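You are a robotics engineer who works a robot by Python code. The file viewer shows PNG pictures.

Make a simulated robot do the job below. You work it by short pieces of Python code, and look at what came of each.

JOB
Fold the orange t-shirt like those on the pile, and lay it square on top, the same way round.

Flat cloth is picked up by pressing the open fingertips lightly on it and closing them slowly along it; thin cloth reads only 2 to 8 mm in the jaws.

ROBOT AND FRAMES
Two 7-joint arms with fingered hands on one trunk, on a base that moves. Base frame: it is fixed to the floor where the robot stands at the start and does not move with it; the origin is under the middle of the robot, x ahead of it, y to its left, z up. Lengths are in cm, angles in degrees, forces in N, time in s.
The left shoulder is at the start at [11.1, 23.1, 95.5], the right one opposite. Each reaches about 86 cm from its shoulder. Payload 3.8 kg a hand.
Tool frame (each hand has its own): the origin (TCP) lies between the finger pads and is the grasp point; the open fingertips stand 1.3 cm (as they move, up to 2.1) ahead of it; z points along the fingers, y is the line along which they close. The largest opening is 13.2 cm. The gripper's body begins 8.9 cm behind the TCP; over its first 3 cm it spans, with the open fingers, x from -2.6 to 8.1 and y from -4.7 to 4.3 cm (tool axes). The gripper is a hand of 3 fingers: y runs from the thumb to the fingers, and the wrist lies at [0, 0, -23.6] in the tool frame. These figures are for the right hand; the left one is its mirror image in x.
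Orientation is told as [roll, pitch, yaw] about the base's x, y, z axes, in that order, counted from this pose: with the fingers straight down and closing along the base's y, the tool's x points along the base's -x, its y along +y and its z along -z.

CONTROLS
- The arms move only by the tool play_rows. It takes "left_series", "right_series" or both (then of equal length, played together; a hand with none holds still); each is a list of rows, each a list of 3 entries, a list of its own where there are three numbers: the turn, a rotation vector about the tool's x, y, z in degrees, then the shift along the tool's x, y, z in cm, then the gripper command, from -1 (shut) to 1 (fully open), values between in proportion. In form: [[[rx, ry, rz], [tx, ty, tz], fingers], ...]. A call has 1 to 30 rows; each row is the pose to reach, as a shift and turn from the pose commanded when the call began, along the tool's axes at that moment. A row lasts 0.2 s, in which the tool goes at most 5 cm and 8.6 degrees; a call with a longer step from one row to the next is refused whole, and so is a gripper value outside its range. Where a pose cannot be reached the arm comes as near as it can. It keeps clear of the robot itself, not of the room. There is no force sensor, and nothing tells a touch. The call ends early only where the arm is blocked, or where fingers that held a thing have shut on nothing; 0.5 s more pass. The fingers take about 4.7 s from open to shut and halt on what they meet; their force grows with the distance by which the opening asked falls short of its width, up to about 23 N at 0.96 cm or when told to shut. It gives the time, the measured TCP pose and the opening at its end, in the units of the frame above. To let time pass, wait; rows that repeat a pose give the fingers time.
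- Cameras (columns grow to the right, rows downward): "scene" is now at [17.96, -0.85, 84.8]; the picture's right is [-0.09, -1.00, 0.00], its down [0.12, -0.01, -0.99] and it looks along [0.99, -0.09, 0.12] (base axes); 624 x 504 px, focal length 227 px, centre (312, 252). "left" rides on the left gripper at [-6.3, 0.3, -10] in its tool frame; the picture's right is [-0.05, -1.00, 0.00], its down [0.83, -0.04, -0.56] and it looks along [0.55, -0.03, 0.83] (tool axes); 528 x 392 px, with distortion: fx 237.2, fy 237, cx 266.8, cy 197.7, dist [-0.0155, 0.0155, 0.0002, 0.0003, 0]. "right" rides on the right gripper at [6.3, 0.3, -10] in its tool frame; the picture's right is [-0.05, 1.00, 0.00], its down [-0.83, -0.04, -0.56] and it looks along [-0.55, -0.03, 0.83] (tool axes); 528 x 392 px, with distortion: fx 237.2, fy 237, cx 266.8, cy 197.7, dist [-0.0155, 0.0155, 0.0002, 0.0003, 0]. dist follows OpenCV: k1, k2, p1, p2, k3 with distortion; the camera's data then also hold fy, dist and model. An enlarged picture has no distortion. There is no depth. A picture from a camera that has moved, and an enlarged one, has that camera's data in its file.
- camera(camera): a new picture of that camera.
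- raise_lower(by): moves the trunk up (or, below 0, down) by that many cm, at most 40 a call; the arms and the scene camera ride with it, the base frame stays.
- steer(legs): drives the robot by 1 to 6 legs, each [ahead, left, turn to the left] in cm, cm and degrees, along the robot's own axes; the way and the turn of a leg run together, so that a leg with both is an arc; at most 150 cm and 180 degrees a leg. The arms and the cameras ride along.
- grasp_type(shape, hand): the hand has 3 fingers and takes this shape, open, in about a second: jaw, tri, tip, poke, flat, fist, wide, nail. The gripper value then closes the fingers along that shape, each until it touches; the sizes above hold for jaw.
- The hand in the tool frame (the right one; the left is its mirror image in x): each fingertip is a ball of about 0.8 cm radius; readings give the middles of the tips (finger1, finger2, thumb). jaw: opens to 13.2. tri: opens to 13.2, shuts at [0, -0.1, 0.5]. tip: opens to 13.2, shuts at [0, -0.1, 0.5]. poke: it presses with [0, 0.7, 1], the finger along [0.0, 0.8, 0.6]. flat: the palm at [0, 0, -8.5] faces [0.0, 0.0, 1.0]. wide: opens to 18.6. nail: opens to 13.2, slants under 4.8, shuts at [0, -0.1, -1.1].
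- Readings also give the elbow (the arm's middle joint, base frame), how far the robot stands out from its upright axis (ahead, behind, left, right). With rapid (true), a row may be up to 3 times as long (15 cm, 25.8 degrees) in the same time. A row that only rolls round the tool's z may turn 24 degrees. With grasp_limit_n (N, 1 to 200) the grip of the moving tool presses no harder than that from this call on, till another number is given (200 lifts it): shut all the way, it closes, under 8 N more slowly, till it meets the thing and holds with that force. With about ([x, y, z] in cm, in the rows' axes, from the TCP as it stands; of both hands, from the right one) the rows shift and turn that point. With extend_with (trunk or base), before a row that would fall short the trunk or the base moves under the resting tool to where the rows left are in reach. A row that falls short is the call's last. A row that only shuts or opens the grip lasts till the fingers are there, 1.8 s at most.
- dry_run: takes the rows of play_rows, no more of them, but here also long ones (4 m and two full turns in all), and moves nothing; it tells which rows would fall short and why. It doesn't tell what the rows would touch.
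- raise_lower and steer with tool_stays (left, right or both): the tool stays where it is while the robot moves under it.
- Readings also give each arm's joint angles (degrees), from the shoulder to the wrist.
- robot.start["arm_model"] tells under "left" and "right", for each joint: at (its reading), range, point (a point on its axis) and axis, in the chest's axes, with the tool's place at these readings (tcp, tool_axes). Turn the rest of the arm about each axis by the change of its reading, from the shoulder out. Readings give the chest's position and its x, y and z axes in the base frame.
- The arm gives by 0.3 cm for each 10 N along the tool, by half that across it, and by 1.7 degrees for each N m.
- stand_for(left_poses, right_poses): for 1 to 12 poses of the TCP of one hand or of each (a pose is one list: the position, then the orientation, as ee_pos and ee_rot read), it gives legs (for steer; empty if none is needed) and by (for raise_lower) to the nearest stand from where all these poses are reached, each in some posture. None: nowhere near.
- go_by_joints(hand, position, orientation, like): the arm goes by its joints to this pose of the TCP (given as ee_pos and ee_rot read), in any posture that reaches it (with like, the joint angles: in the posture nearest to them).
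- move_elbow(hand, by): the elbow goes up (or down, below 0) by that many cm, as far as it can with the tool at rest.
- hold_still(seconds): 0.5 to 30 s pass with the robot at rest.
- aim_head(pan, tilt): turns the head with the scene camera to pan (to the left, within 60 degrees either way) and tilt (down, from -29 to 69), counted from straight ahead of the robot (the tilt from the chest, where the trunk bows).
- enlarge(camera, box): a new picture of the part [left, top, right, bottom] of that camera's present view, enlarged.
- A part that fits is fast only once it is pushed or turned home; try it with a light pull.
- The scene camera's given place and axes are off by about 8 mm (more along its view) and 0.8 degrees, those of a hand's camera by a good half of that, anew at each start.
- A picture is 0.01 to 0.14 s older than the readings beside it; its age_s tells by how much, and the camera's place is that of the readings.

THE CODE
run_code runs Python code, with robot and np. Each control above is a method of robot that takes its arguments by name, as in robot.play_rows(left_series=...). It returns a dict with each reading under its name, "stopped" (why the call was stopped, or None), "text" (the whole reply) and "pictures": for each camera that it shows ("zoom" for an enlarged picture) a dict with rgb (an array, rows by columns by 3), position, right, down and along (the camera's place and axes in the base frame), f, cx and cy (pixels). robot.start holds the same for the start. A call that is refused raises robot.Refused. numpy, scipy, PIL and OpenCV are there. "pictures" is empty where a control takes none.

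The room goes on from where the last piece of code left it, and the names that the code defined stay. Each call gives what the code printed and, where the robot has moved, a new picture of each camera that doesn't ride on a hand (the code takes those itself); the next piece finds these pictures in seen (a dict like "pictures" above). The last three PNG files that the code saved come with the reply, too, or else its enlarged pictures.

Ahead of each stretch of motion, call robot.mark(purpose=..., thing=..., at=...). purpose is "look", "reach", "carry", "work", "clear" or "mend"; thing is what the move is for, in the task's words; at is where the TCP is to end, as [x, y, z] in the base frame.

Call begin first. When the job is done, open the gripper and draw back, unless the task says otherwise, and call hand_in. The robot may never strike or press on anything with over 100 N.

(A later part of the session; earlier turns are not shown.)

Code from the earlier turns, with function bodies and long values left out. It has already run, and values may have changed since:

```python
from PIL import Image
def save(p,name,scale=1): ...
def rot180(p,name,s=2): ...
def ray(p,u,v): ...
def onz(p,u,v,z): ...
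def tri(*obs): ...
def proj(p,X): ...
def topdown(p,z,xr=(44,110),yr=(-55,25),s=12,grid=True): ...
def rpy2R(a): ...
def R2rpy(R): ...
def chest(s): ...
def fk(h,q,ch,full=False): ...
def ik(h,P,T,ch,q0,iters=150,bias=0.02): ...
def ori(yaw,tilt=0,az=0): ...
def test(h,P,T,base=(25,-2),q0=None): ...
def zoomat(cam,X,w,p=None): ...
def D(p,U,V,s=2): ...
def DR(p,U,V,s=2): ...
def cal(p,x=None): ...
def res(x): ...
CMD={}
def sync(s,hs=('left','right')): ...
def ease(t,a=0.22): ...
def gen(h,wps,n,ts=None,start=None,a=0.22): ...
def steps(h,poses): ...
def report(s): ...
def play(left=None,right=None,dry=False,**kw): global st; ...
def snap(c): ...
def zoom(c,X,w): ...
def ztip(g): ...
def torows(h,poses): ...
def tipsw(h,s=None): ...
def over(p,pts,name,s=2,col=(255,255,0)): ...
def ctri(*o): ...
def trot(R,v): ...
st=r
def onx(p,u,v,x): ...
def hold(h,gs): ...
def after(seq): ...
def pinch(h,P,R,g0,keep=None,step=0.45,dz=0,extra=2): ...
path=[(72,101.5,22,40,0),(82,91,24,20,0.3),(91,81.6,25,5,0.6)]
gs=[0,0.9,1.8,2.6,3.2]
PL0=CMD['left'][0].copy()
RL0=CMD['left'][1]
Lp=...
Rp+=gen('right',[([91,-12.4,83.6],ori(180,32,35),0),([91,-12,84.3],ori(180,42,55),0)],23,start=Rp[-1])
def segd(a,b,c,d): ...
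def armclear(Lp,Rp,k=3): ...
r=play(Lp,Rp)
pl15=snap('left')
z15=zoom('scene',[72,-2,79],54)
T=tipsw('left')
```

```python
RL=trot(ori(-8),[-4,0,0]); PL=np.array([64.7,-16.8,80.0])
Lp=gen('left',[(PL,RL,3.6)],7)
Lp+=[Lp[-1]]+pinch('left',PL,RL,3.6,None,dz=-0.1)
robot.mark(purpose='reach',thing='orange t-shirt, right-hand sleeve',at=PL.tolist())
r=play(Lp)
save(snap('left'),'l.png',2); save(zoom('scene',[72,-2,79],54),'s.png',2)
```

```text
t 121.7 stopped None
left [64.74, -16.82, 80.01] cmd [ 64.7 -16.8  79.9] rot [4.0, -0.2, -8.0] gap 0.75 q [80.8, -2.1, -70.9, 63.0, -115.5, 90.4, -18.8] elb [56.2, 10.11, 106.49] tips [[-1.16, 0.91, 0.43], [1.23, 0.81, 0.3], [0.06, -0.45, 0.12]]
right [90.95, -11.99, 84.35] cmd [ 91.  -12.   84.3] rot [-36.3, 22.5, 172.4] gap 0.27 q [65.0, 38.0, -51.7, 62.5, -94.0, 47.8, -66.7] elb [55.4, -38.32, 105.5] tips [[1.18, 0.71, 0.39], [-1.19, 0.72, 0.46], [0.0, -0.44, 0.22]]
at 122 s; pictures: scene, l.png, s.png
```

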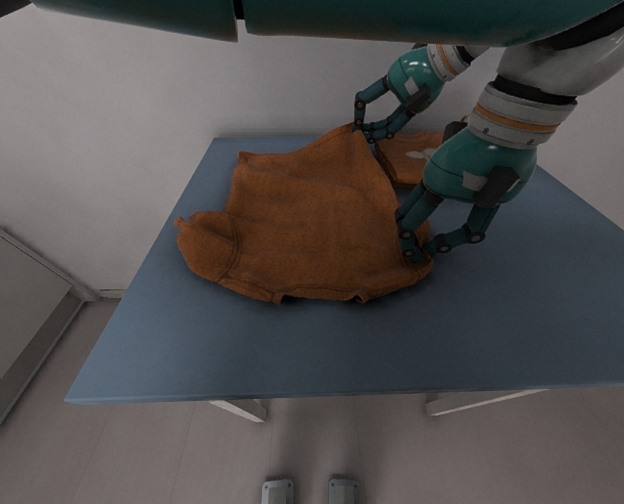

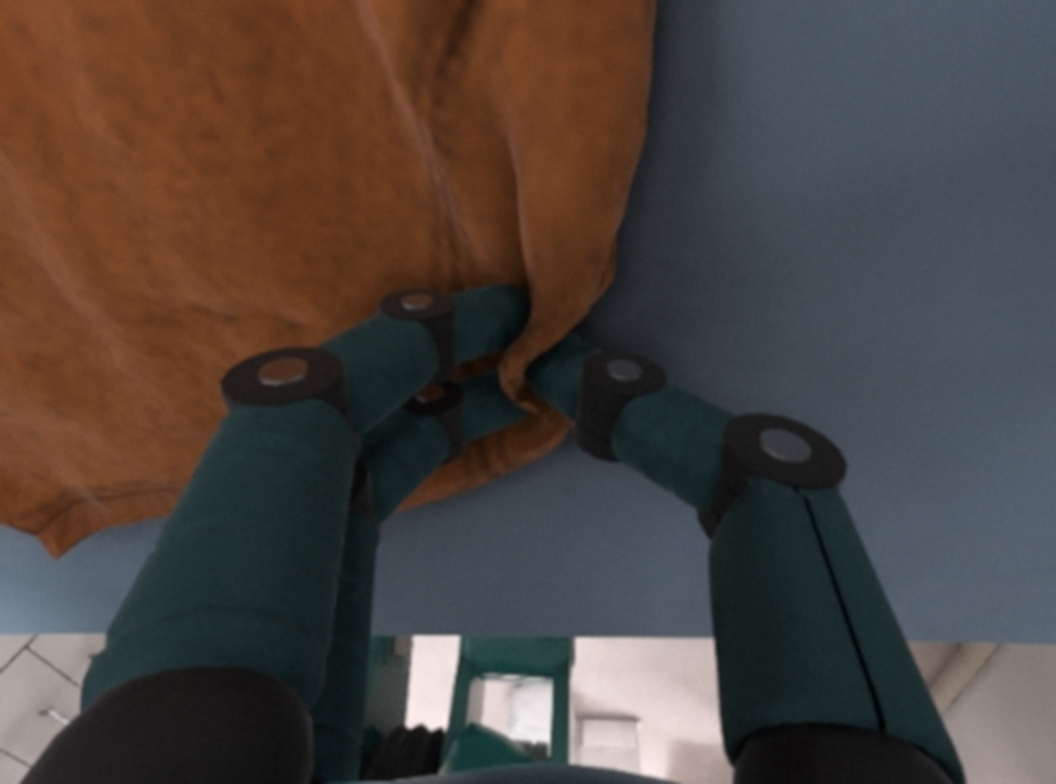

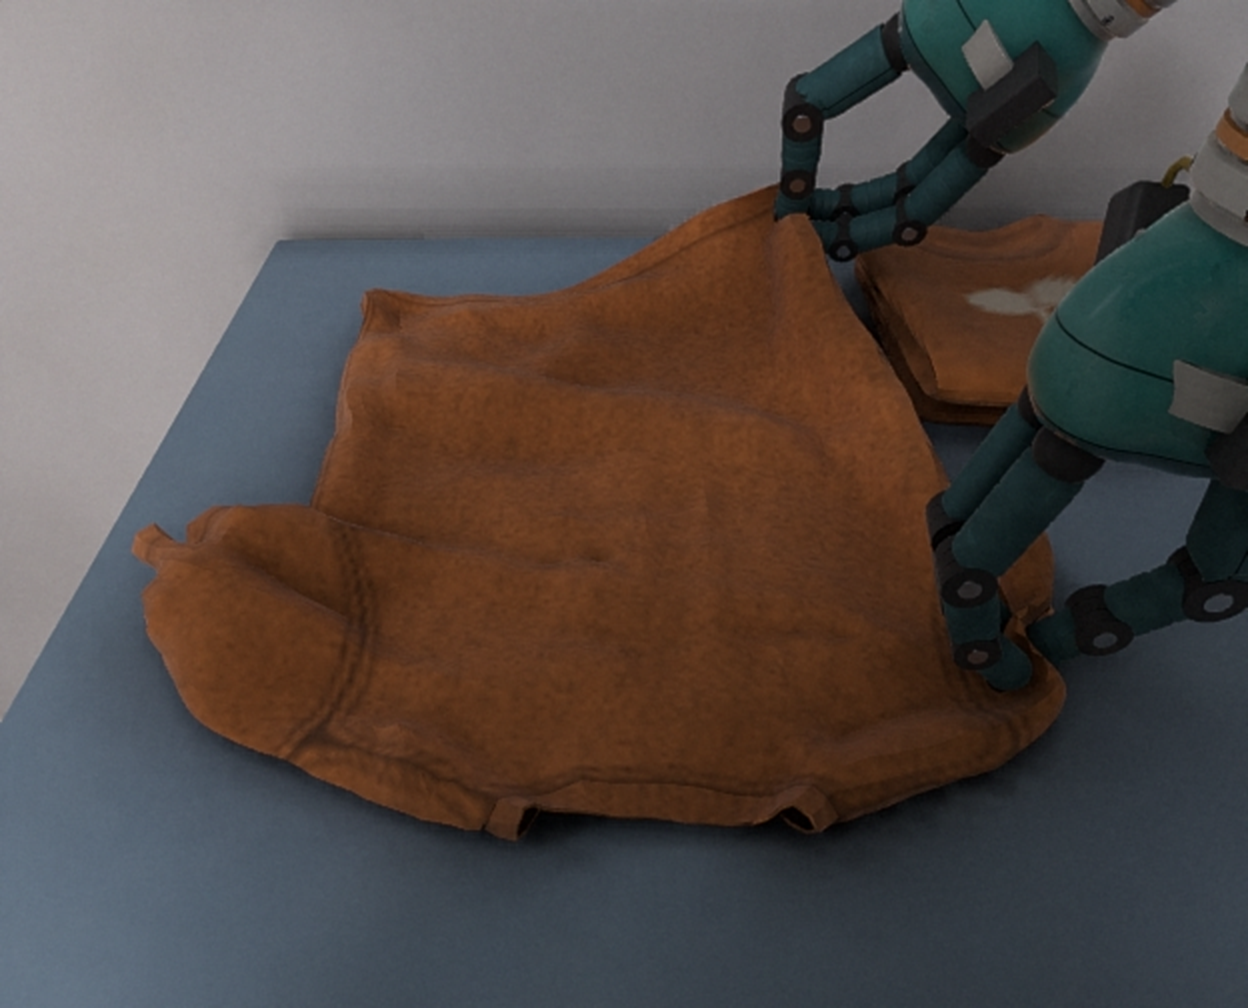

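```python
z16=zoom('scene',[72,-2,79],54)
Image.fromarray(topdown(cal(z16),78.7,xr=(50,98),yr=(-26,24),s=22)).save('t1.png')
for n,(u,v) in dict(collarL=(517,838),collarR=(822,831),hemL=(367,291),pitL=(313,505),sideLmid=(338,410),seamL=(283,757)).items():
    print(n,onz(cal(z16),u/2,v/2,78.7).round(1))
```

```text
collarL [56.9  1.3 78.7]
collarR [57.1 -8.4 78.7]
hemL [93.3 13.3 78.7]
pitL [73.3 11.7 78.7]
sideLmid [80.7 12.2 78.7]
seamL [60.   9.5 78.7]
at 122 s; pictures: t1.png
```

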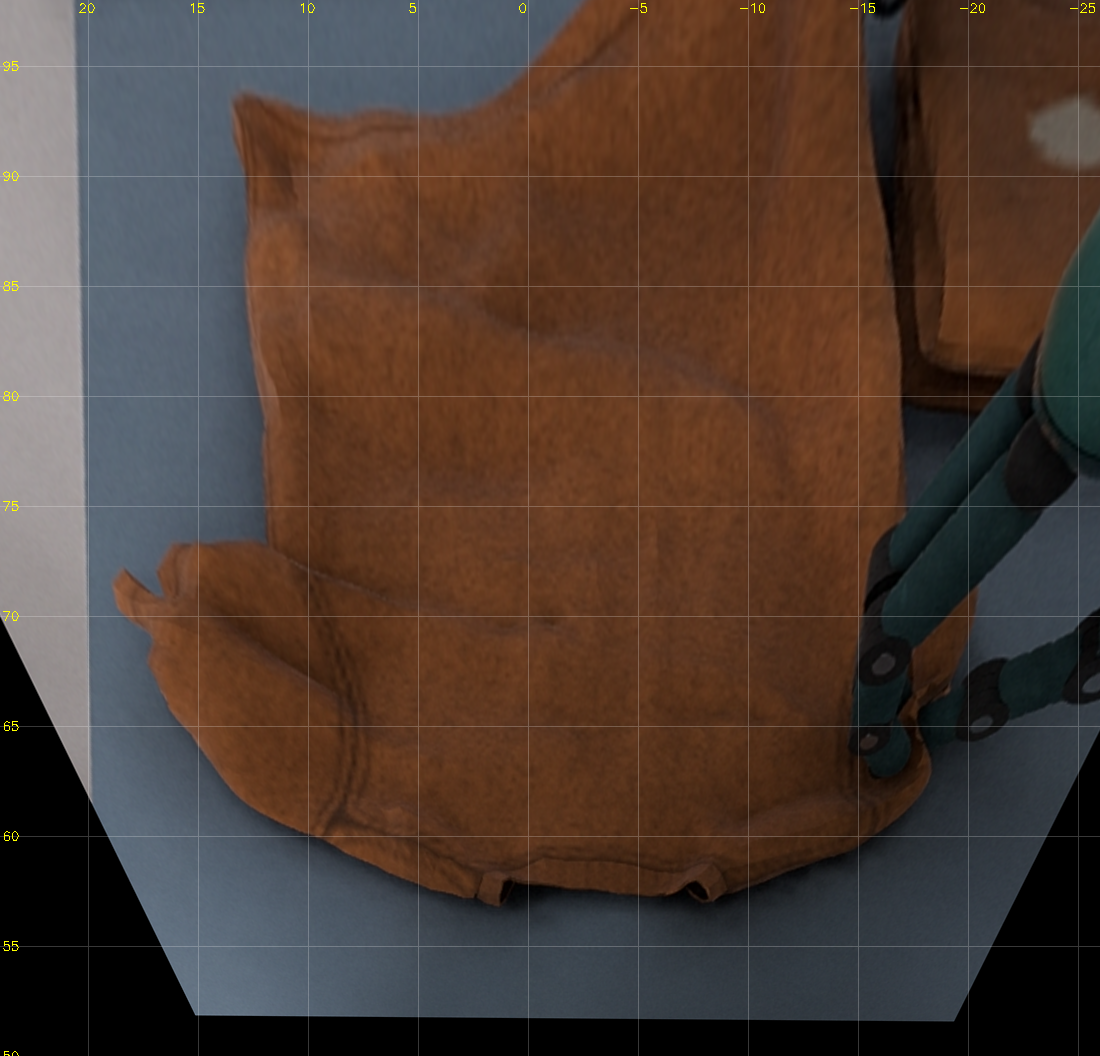

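```python
Lp=gen('left',[([64.5,-15.6,83.2],ori(-4,3,-90),0),([64.2,-11.3,85.3],ori(0,10,-90),0),([64.0,-7.4,84.0],ori(3,16,-90),0),([63.9,-5.2,81.4],ori(4,20,-86),0)],18,ts=[0.25,0.52,0.78,1])
Rp=gen('right',[([91,-11.5,84.0],ori(181,36,45),0),([90.9,-9.3,83.8],ori(182,29,25),0),([90.8,-7.0,82.9],ori(184,26,5),0),([90.7,-5.4,81.0],ori(184,26,-10),0)],18,ts=[0.25,0.52,0.78,1])
r=play(Lp,Rp,dry=True); armclear(Lp,Rp,4)
if 'every row' in r['text']:
    robot.mark(purpose='work',thing='orange t-shirt, fold the right side in',at=[90.7,-5.4,81])
    r=play(Lp,Rp)
    pl17=snap('left'); pr17=snap('right'); z17=zoom('scene',[72,-2,79],54)
    save(z17,'s.png',2); save(pr17,'r.png',2); save(pl17,'l.png',2)
```

```text
{'left': (np.float64(1.45), np.float64(2.29)), 'right': (np.float64(0.73), np.float64(3.66))}
every row is in reach
left fingertips at the last pose, as now bent (base frame): [[65.1, -4.4, 80.8], [62.7, -4.6, 80.9], [63.9, -5.7, 81.5]]
right fingertips at the last pose, as now bent (base frame): [[91.9, -6.0, 81.3], [89.8, -6.2, 80.2], [90.7, -4.9, 80.8]]
0 13.8 0.0 0.0 [ 57.  10. 109.] [ 64. -18. 104.] [ 56. -38. 106.] [ 82. -25. 102.]
4 14.9 0.0 0.0 [ 59.  14. 111.] [ 65. -15. 106.] [ 56. -38. 108.] [ 81. -22. 103.]
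8 15.7 0.0 0.0 [ 60.  22. 113.] [ 64.  -8. 109.] [ 59. -34. 111.] [ 81. -15. 104.]
12 16.2 0.0 0.0 [ 59.  28. 112.] [ 64.  -1. 107.] [ 60. -28. 112.] [ 80.  -8. 104.]
16 16.3 0.0 0.0 [ 58.  31. 111.] [ 63.   3. 104.] [ 60. -23. 112.] [ 80.  -4. 102.]
17 16.3 0.0 0.0 [ 58.  31. 111.] [ 63.   3. 104.] [ 60. -23. 112.] [ 80.  -4. 102.]
t 125.8 stopped None
left [63.92, -5.2, 81.47] cmd [63.9 -5.2 81.4] rot [-20.1, 0.2, 3.9] gap 0.6 q [59.3, 30.6, -59.0, 104.6, -117.7, 78.5, -9.9] elb [53.9, 31.1, 100.88] tips [[-1.16, 0.91, 0.43], [1.18, 0.63, 0.4], [0.06, -0.45, 0.12]]
right [90.72, -5.33, 80.99] cmd [90.7 -5.4 81. ] rot [6.5, 25.2, -174.5] gap 0.27 q [82.1, 16.0, -74.3, 48.6, -126.2, 65.3, -37.2] elb [59.3, -23.52, 109.21] tips [[1.18, 0.71, 0.39], [-1.19, 0.72, 0.46], [0.0, -0.44, 0.22]]
at 126 s; pictures: scene, s.png, r.png, l.png
```

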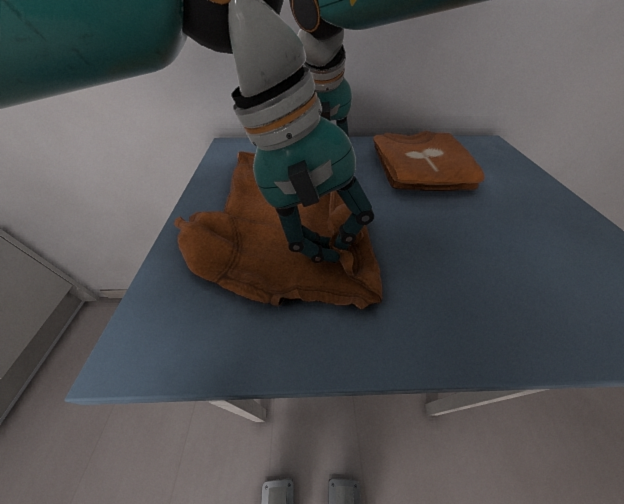

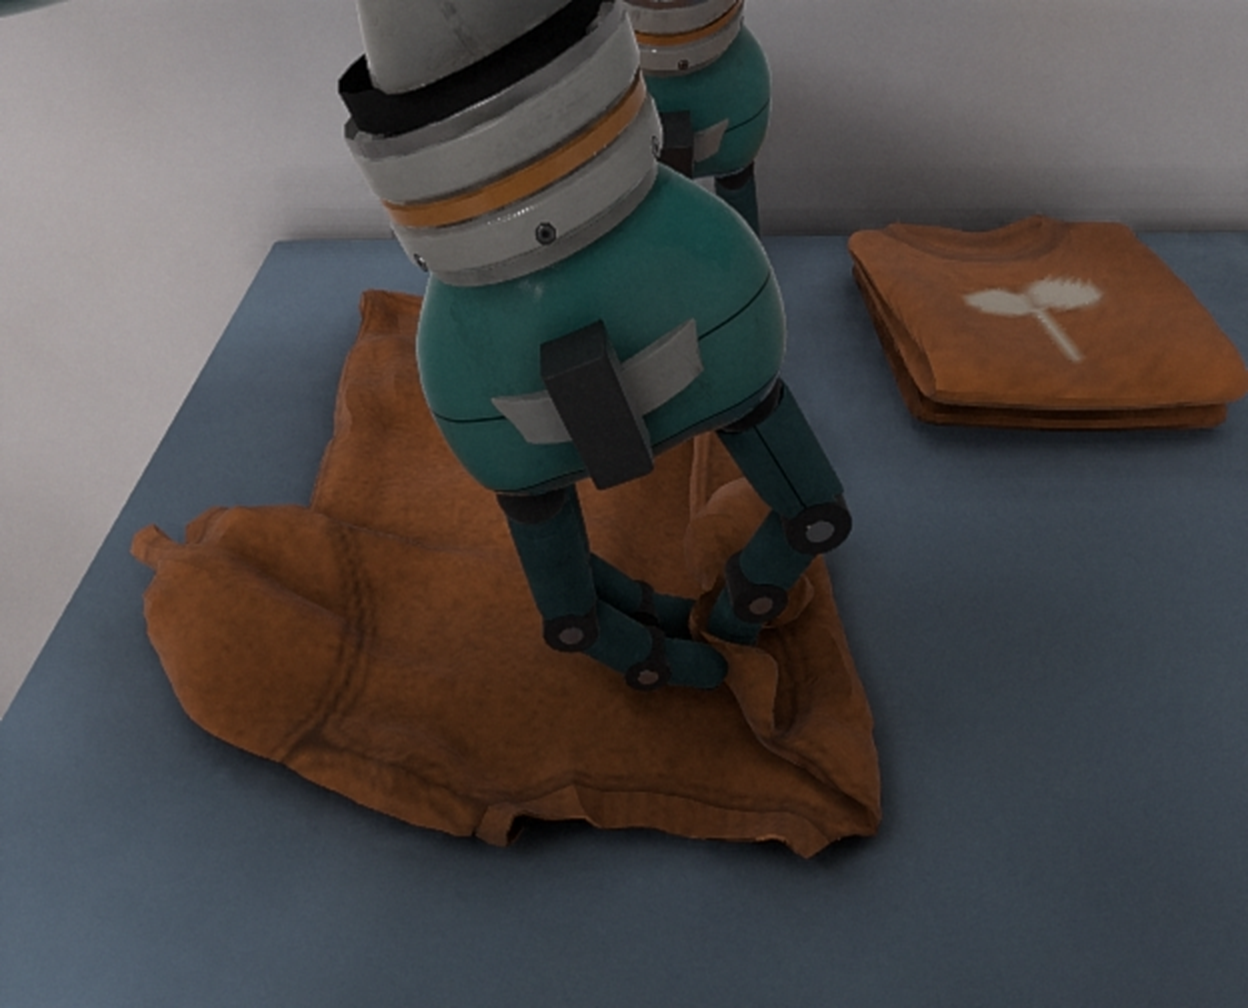

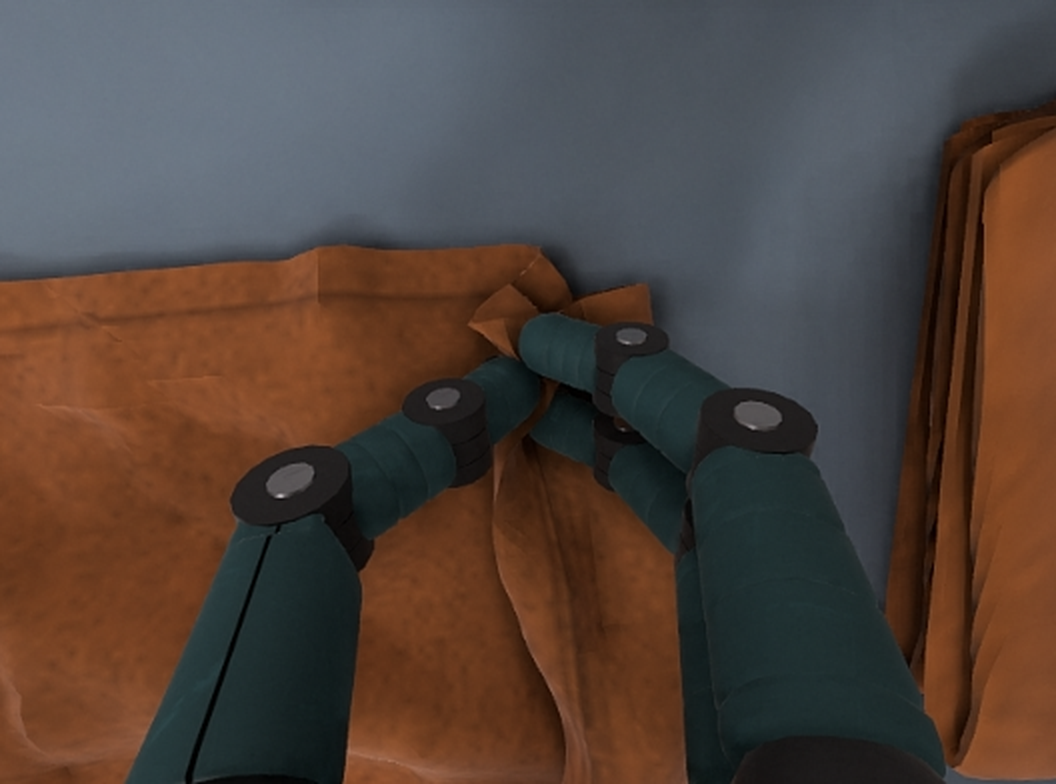

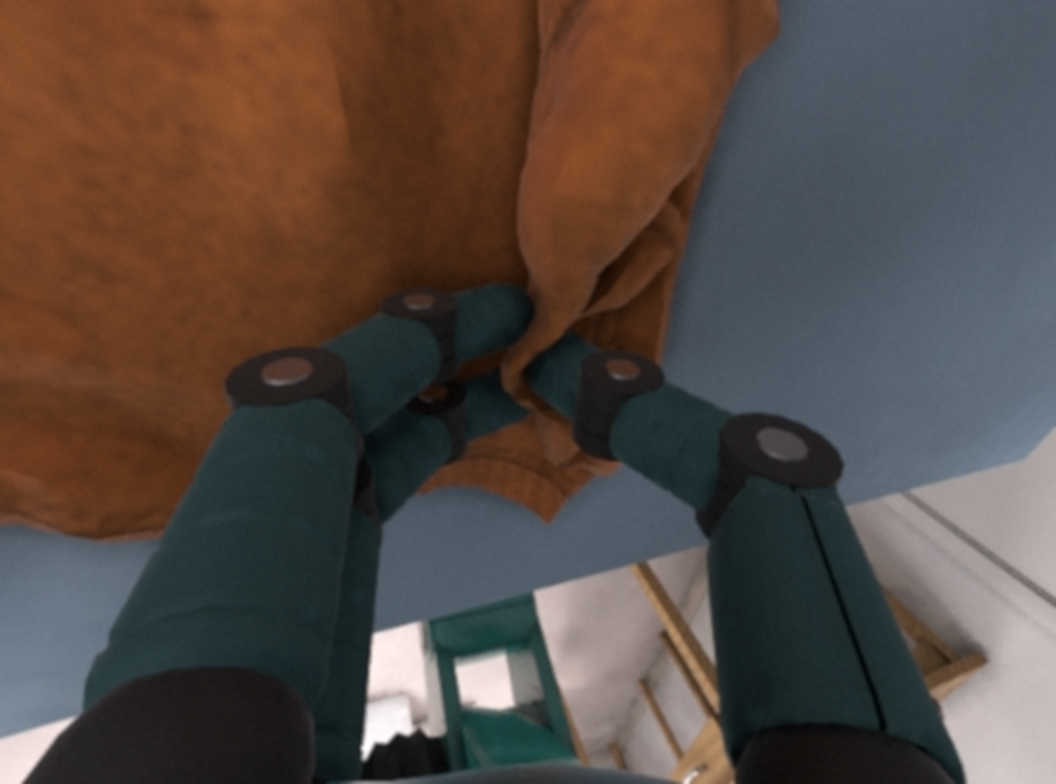

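```python
for n,p,(u,v) in [('collarL',z17,(503,845)),('collarR',z17,(810,857)),('fold_sh',z17,(880,830)),('fold2',z17,(865,700)),('fold3',z17,(830,570)),
                  ('hemfold',pr17,(648,285)),('hemfold_top',pr17,(540,250)),('lf1',pl17,(660,350)),('lf2',pl17,(700,180)),('lf3',pl17,(778,30)),('lfcollar',pl17,(548,520))]:
    print(n,onz(cal(p),u/2,v/2,78.8).round(1))
Image.fromarray(topdown(cal(pr17),79,xr=(76,98),yr=(-20,8),s=32)).save('t1.png')
```

```text
collarL [56.6  1.6 78.8]
collarR [56.2 -8.  78.8]
fold_sh [ 57.1 -10.3  78.8]
fold2 [ 62.2 -10.9  78.8]
fold3 [ 68.9 -10.8  78.8]
hemfold [93.7 -9.2 78.8]
hemfold_top [94.7 -6.  78.8]
lf1 [ 62.9 -11.1  78.8]
lf2 [ 68.3 -10.7  78.8]
lf3 [ 71.8 -11.8  78.8]
lfcollar [55.3 -8.  78.8]
at 126 s; pictures: t1.png
```

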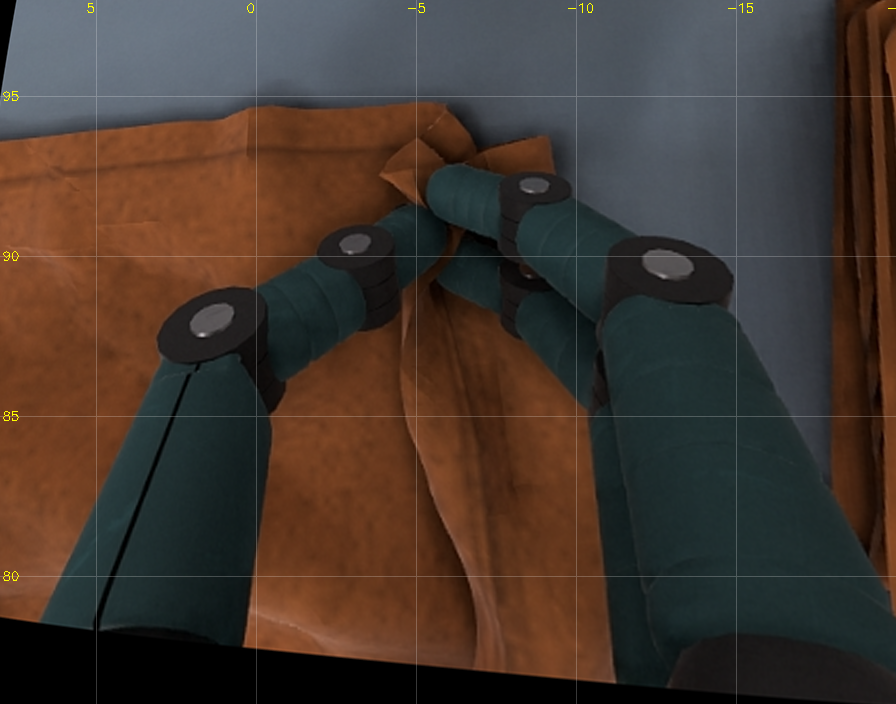

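```python
PL0,RL0=CMD['left']; PR0,RR0=CMD['right']
Lp=[(PL0+[-0.2,0.2,-0.1],RL0,0),(PL0+[-0.3,0.4,-0.2],RL0,0)]+[(PL0+[-0.3,0.4+g/2,-0.2+0.08*g],RL0,g) for g in (0.9,1.5,2.1,2.7)]
Rp=[(PR0+[0.1,0.5,-0.1],RR0,0),(PR0+[0.2,1.0,-0.3],RR0,0)]+[(PR0+[0.2,1.0+g/2,-0.3+0.05*g],RR0,g) for g in (0.9,1.5,2.1,2.7)]
RL=trot(ori(0,24,0),[-3,0,0])
Lp+=gen('left',[([64,-1.5,84.5],ori(4,18,-80),3.4),([76,8,89],ori(2,16,-35),3.6),([90.3,12.2,85],RL,3.6)],20,start=Lp[-1],ts=[0.2,0.55,1])
Rp+=gen('right',[([90.5,-2.0,84],ori(184,26,-5),3.4),([86,-7,90],ori(184,24,20),3.6),([78,-12,94],ori(184,22,45),3.6)],20,start=Rp[-1],ts=[0.2,0.55,1])
r=play(Lp,Rp,dry=True); armclear(Lp,Rp,4)
if 'every row' in r['text']:
    robot.mark(purpose='reach',thing='orange t-shirt, left hem corner',at=[90.3,12.2,85])
    r=play(Lp,Rp)
    pl18=snap('left'); pr18=snap('right'); z18=zoom('scene',[72,0,79],46)
    save(z18,'s.png',2); T=tipsw('left'); T[:,2]=78.6; over(pl18,T,'l.png')
    Image.fromarray(topdown(cal(z18),78.9,xr=(50,98),yr=(-22,24),s=22)).save('t1.png')
```

```text
{'left': (np.float64(3.63), np.float64(2.85)), 'right': (np.float64(1.95), np.float64(2.27))}
every row is in reach
left fingertips at the last pose, as now bent (base frame): [[91.5, 13.2, 85.2], [89.3, 13.0, 84.2], [90.3, 11.7, 84.9]]
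right fingertips at the last pose, as now bent (base frame): [[79.3, -12.5, 93.8], [77.0, -12.6, 93.2], [78.0, -11.4, 94.0]]
0 16.1 0.0 0.0 [ 55.  32. 103.] [ 63.   3. 104.] [ 60. -23. 110.] [ 81.  -3. 102.]
4 15.9 0.0 0.0 [ 55.  33. 104.] [ 63.   4. 104.] [ 59. -21. 111.] [ 81.  -2. 102.]
8 15.9 0.0 0.0 [ 56.  34. 106.] [ 63.   5. 105.] [ 60. -20. 112.] [ 81.  -1. 103.]
12 17.8 0.0 0.0 [ 56.  36. 111.] [ 64.   7. 109.] [ 61. -25. 115.] [ 80.  -3. 107.]
16 19.6 0.0 0.0 [ 56.  38. 115.] [ 71.  12. 112.] [ 60. -34. 118.] [ 77. -11. 112.]
20 23.7 0.0 0.0 [ 58.  35. 116.] [ 77.  12. 110.] [ 58. -40. 120.] [ 74. -15. 115.]
24 26.0 0.0 0.0 [ 59.  31. 115.] [ 81.  11. 107.] [ 56. -43. 121.] [ 72. -18. 116.]
25 26.0 0.0 0.0 [ 59.  30. 115.] [ 81.  11. 107.] [ 56. -43. 121.] [ 72. -18. 116.]
t 131.5 stopped None
left [90.3, 12.2, 85.07] cmd [90.3 12.2 85. ] rot [2.9, -24.1, 0.0] gap 3.6 q [74.9, 34.4, -62.0, 68.1, -127.4, 72.8, -39.5] elb [58.08, 30.5, 109.19] tips [[-1.18, 2.63, 0.52], [1.23, 2.51, 0.44], [0.03, -2.73, 0.45]]
right [78.03, -12.02, 94.03] cmd [ 78. -12.  94.] rot [-15.0, 16.3, -178.3] gap 3.54 q [75.5, 52.0, -58.6, 100.7, -104.7, 74.0, -30.9] elb [55.39, -43.2, 113.7] tips [[1.2, 2.56, 0.49], [-1.22, 2.67, 0.53], [0.04, -2.7, 0.37]]
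at 132 s; pictures: scene, s.png, l.png, t1.png
```

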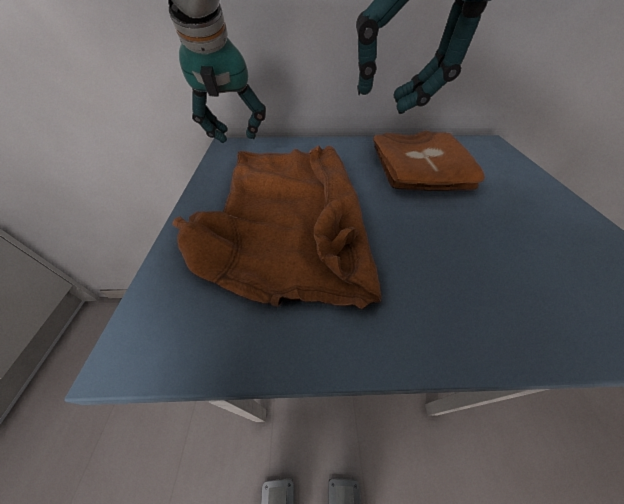

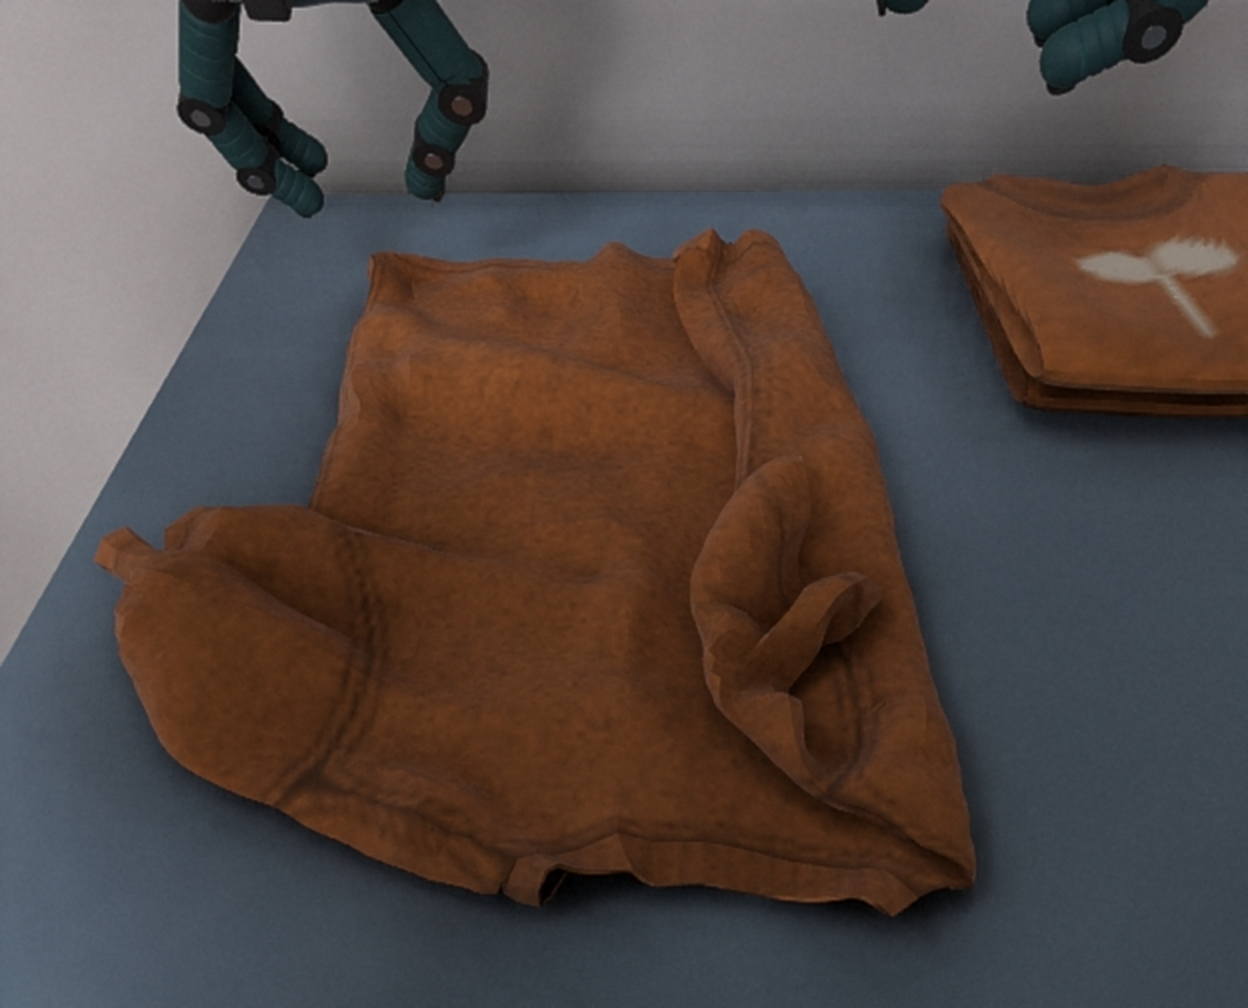

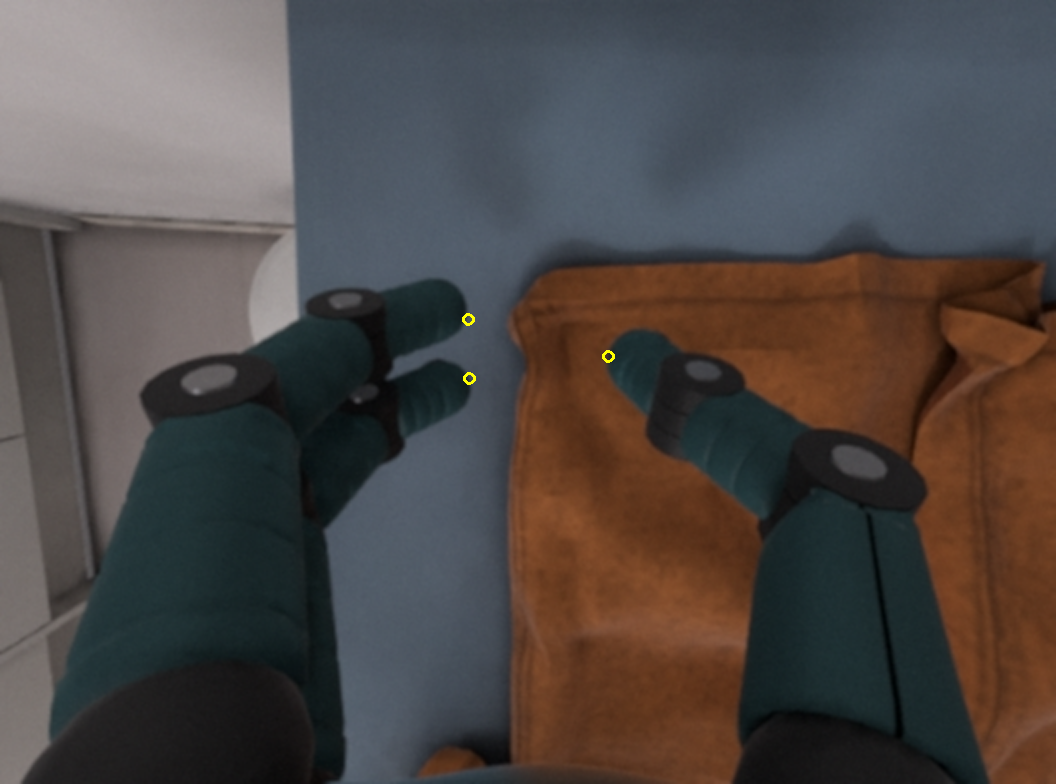

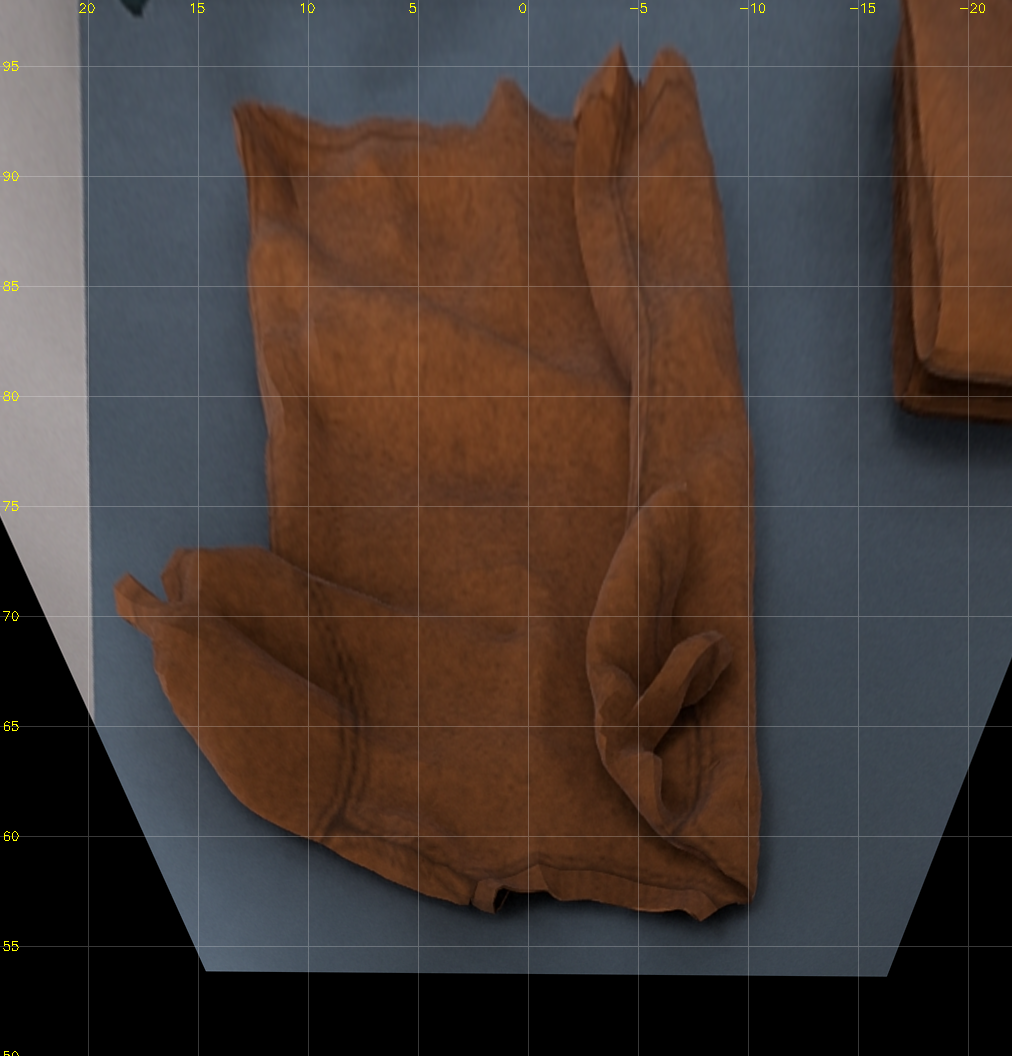

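```python
report(st)
zr18=zoom('right',[67,-6,80],20); zs18=zoom('scene',[67,-6,80],18)
save(zr18,'r.png',2); save(zs18,'s.png',2); save(snap('right'),'r2.png',2)
```

```text
t 131.5 stopped None
left [90.3, 12.2, 85.07] cmd [90.3 12.2 85. ] rot [2.9, -24.1, 0.0] gap 3.6 q [74.9, 34.4, -62.0, 68.1, -127.4, 72.8, -39.5] elb [58.08, 30.5, 109.19] tips [[-1.18, 2.63, 0.52], [1.23, 2.51, 0.44], [0.03, -2.73, 0.45]]
right [78.03, -12.02, 94.03] cmd [ 78. -12.  94.] rot [-15.0, 16.3, -178.3] gap 3.54 q [75.5, 52.0, -58.6, 100.7, -104.7, 74.0, -30.9] elb [55.39, -43.2, 113.7] tips [[1.2, 2.56, 0.49], [-1.22, 2.67, 0.53], [0.04, -2.7, 0.37]]
at 132 s; pictures: r.png, s.png, r2.png
```

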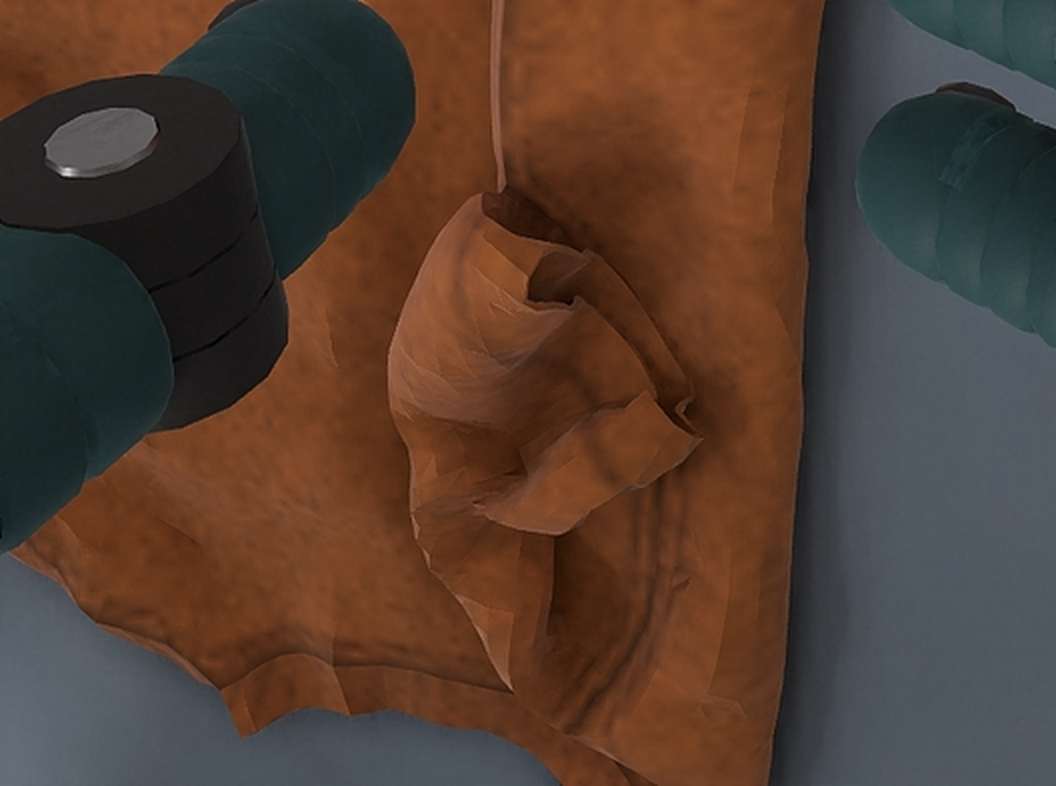

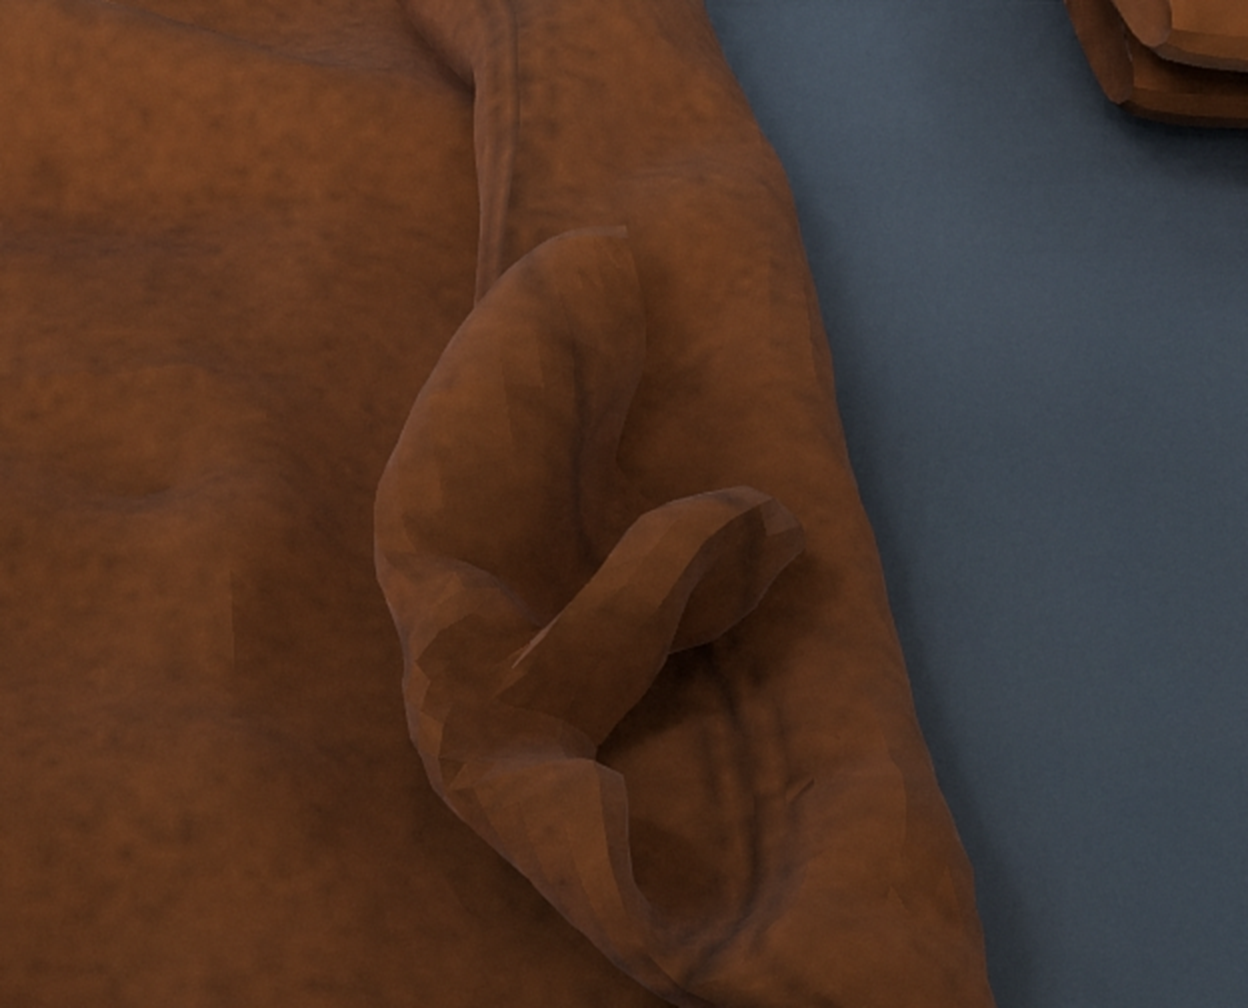

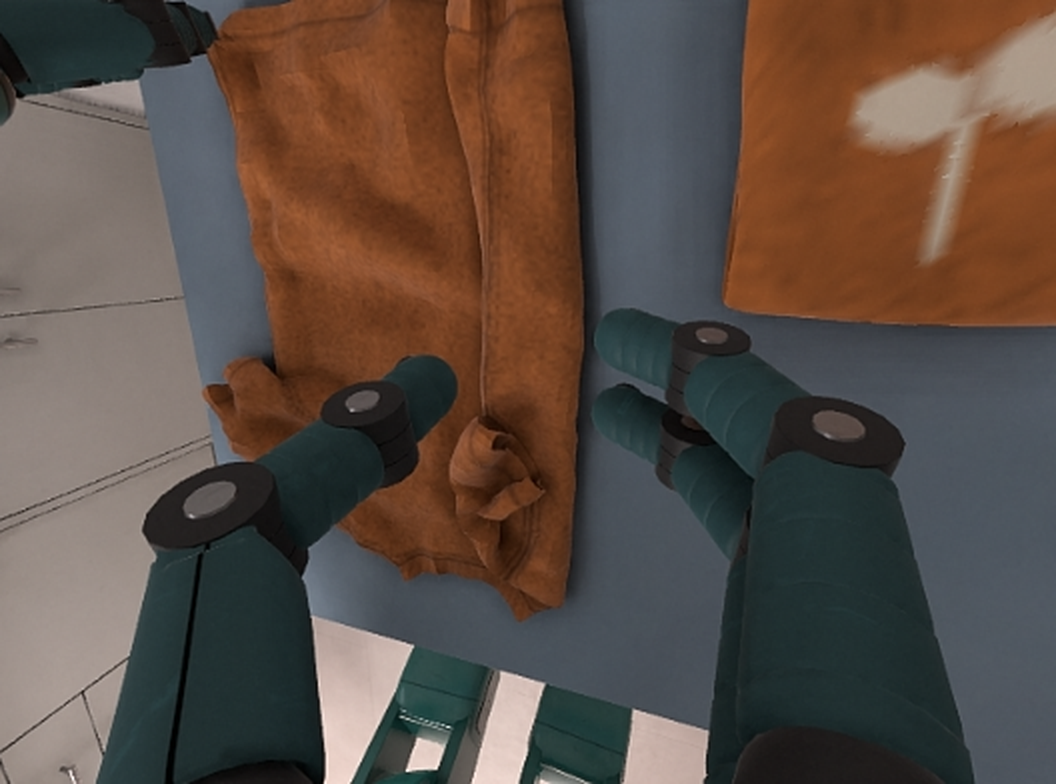

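```python
O={'cufftop_a':[D(zr18,648,393),D(zs18,748,488)],'cufftop_b':[D(zr18,702,438),D(zs18,803,532)],'ridge':[D(zr18,565,533),D(zs18,668,655)],
'ridge2':[D(zr18,478,505),D(zs18,512,667)],'cufflow':[D(zr18,578,298),D(zs18,626,228)],'shoulder':[D(zr18,570,725),D(zs18,680,980)],'speck':[D(zr18,681,580),D(zs18,801,790)]}
for k,o in O.items(): print(k,ctri(*o))
```

```text
cufftop_a (array([68.09, -8.56, 79.91]), [0.33, 0.33])
cufftop_b (array([67.31, -9.46, 79.72]), [0.48, 0.48])
ridge (array([64.74, -7.04, 79.88]), [0.35, 0.35])
ridge2 (array([64.76, -4.98, 79.55]), [0.46, 0.46])
cufflow (array([71.  , -7.28, 82.27]), [0.87, 0.87])
shoulder (array([59.75, -6.95, 79.18]), [0.53, 0.53])
speck (array([63.35, -9.03, 78.57]), [0.46, 0.46])
at 132 s; pictures: none, as the robot has not moved
```

```python
RL=trot(ori(0,24,0),[-2.5,0,0]); PL=np.array([90.7,12.5,80.15])
RR=trot(ori(130),[2,0,0]); PR=np.array([66.8,-7.7,80.45])
Lp=gen('left',[(PL,RL,3.6)],16); Rp=gen('right',[([68,-8,85.5],ori(136,4,45),3.0),(PR,RR,3.0)],16,ts=[0.68,1])
a=pinch('left',PL,RL,3.6,'thumb',dz=-0.1); b=pinch('right',PR,RR,3.0,None,step=0.375)
Lp+=[Lp[-1]]+a; Rp+=[Rp[-1]]+b
print(len(Lp),len(Rp))
r=play(Lp,Rp,dry=True); armclear(Lp,Rp,8)
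if 'every row' in r['text']:
    robot.mark(purpose='reach',thing='orange t-shirt, curled cuff and left hem corner',at=PR.tolist())
    r=play(Lp,Rp)
    save(snap('left'),'l.png',2); save(snap('right'),'r.png',2); save(zoom('scene',[72,0,79],46),'s.png',2)
```

```text
27 27
{'left': (np.float64(0.39), np.float64(0.04)), 'right': (np.float64(1.85), np.float64(7.02))}
every row is in reach
left fingertips at the last pose, as now bent (base frame): [[92.0, 13.6, 80.2], [89.8, 13.5, 79.3], [90.9, 8.3, 79.6]]
right fingertips at the last pose, as now bent (base frame): [[65.6, -10.2, 79.9], [64.0, -8.4, 79.9], [68.8, -5.9, 80.2]]
0 25.9 0.0 0.0 [ 59.  31. 111.] [ 81.  11. 107.] [ 55. -43. 115.] [ 72. -18. 116.]
8 24.5 0.0 0.0 [ 59.  30. 111.] [ 81.  11. 104.] [ 58. -38. 113.] [ 67. -10. 110.]
16 24.6 0.0 0.0 [ 59.  29. 111.] [ 81.  11. 102.] [ 58. -36. 111.] [ 66.  -8. 104.]
24 23.4 0.0 0.0 [ 59.  28. 111.] [ 81.  10. 102.] [ 58. -36. 112.] [ 66.  -8. 104.]
26 23.4 0.0 0.0 [ 59.  28. 112.] [ 81.  10. 102.] [ 59. -36. 113.] [ 66.  -8. 104.]
t 137.5 stopped None
left [90.77, 11.07, 80.39] cmd [90.73 10.9  80.05] rot [2.9, -24.1, 0.0] gap 0.69 q [73.3, 29.1, -64.1, 60.1, -129.5, 67.2, -40.3] elb [58.0, 28.01, 107.21] tips [[-1.17, 0.74, 0.47], [1.3, 0.86, 0.28], [-0.02, -0.41, 0.02]]
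right [66.73, -7.66, 80.48] cmd [66.8  -7.7  80.45] rot [-2.1, -0.1, 129.8] gap 0.54 q [68.3, 35.7, -67.7, 100.6, -114.1, 87.1, 36.2] elb [56.3, -36.4, 105.91] tips [[1.22, 0.73, 0.38], [-1.19, 0.72, 0.36], [0.07, -0.34, 0.07]]
at 138 s; pictures: scene, l.png, r.png, s.png
```

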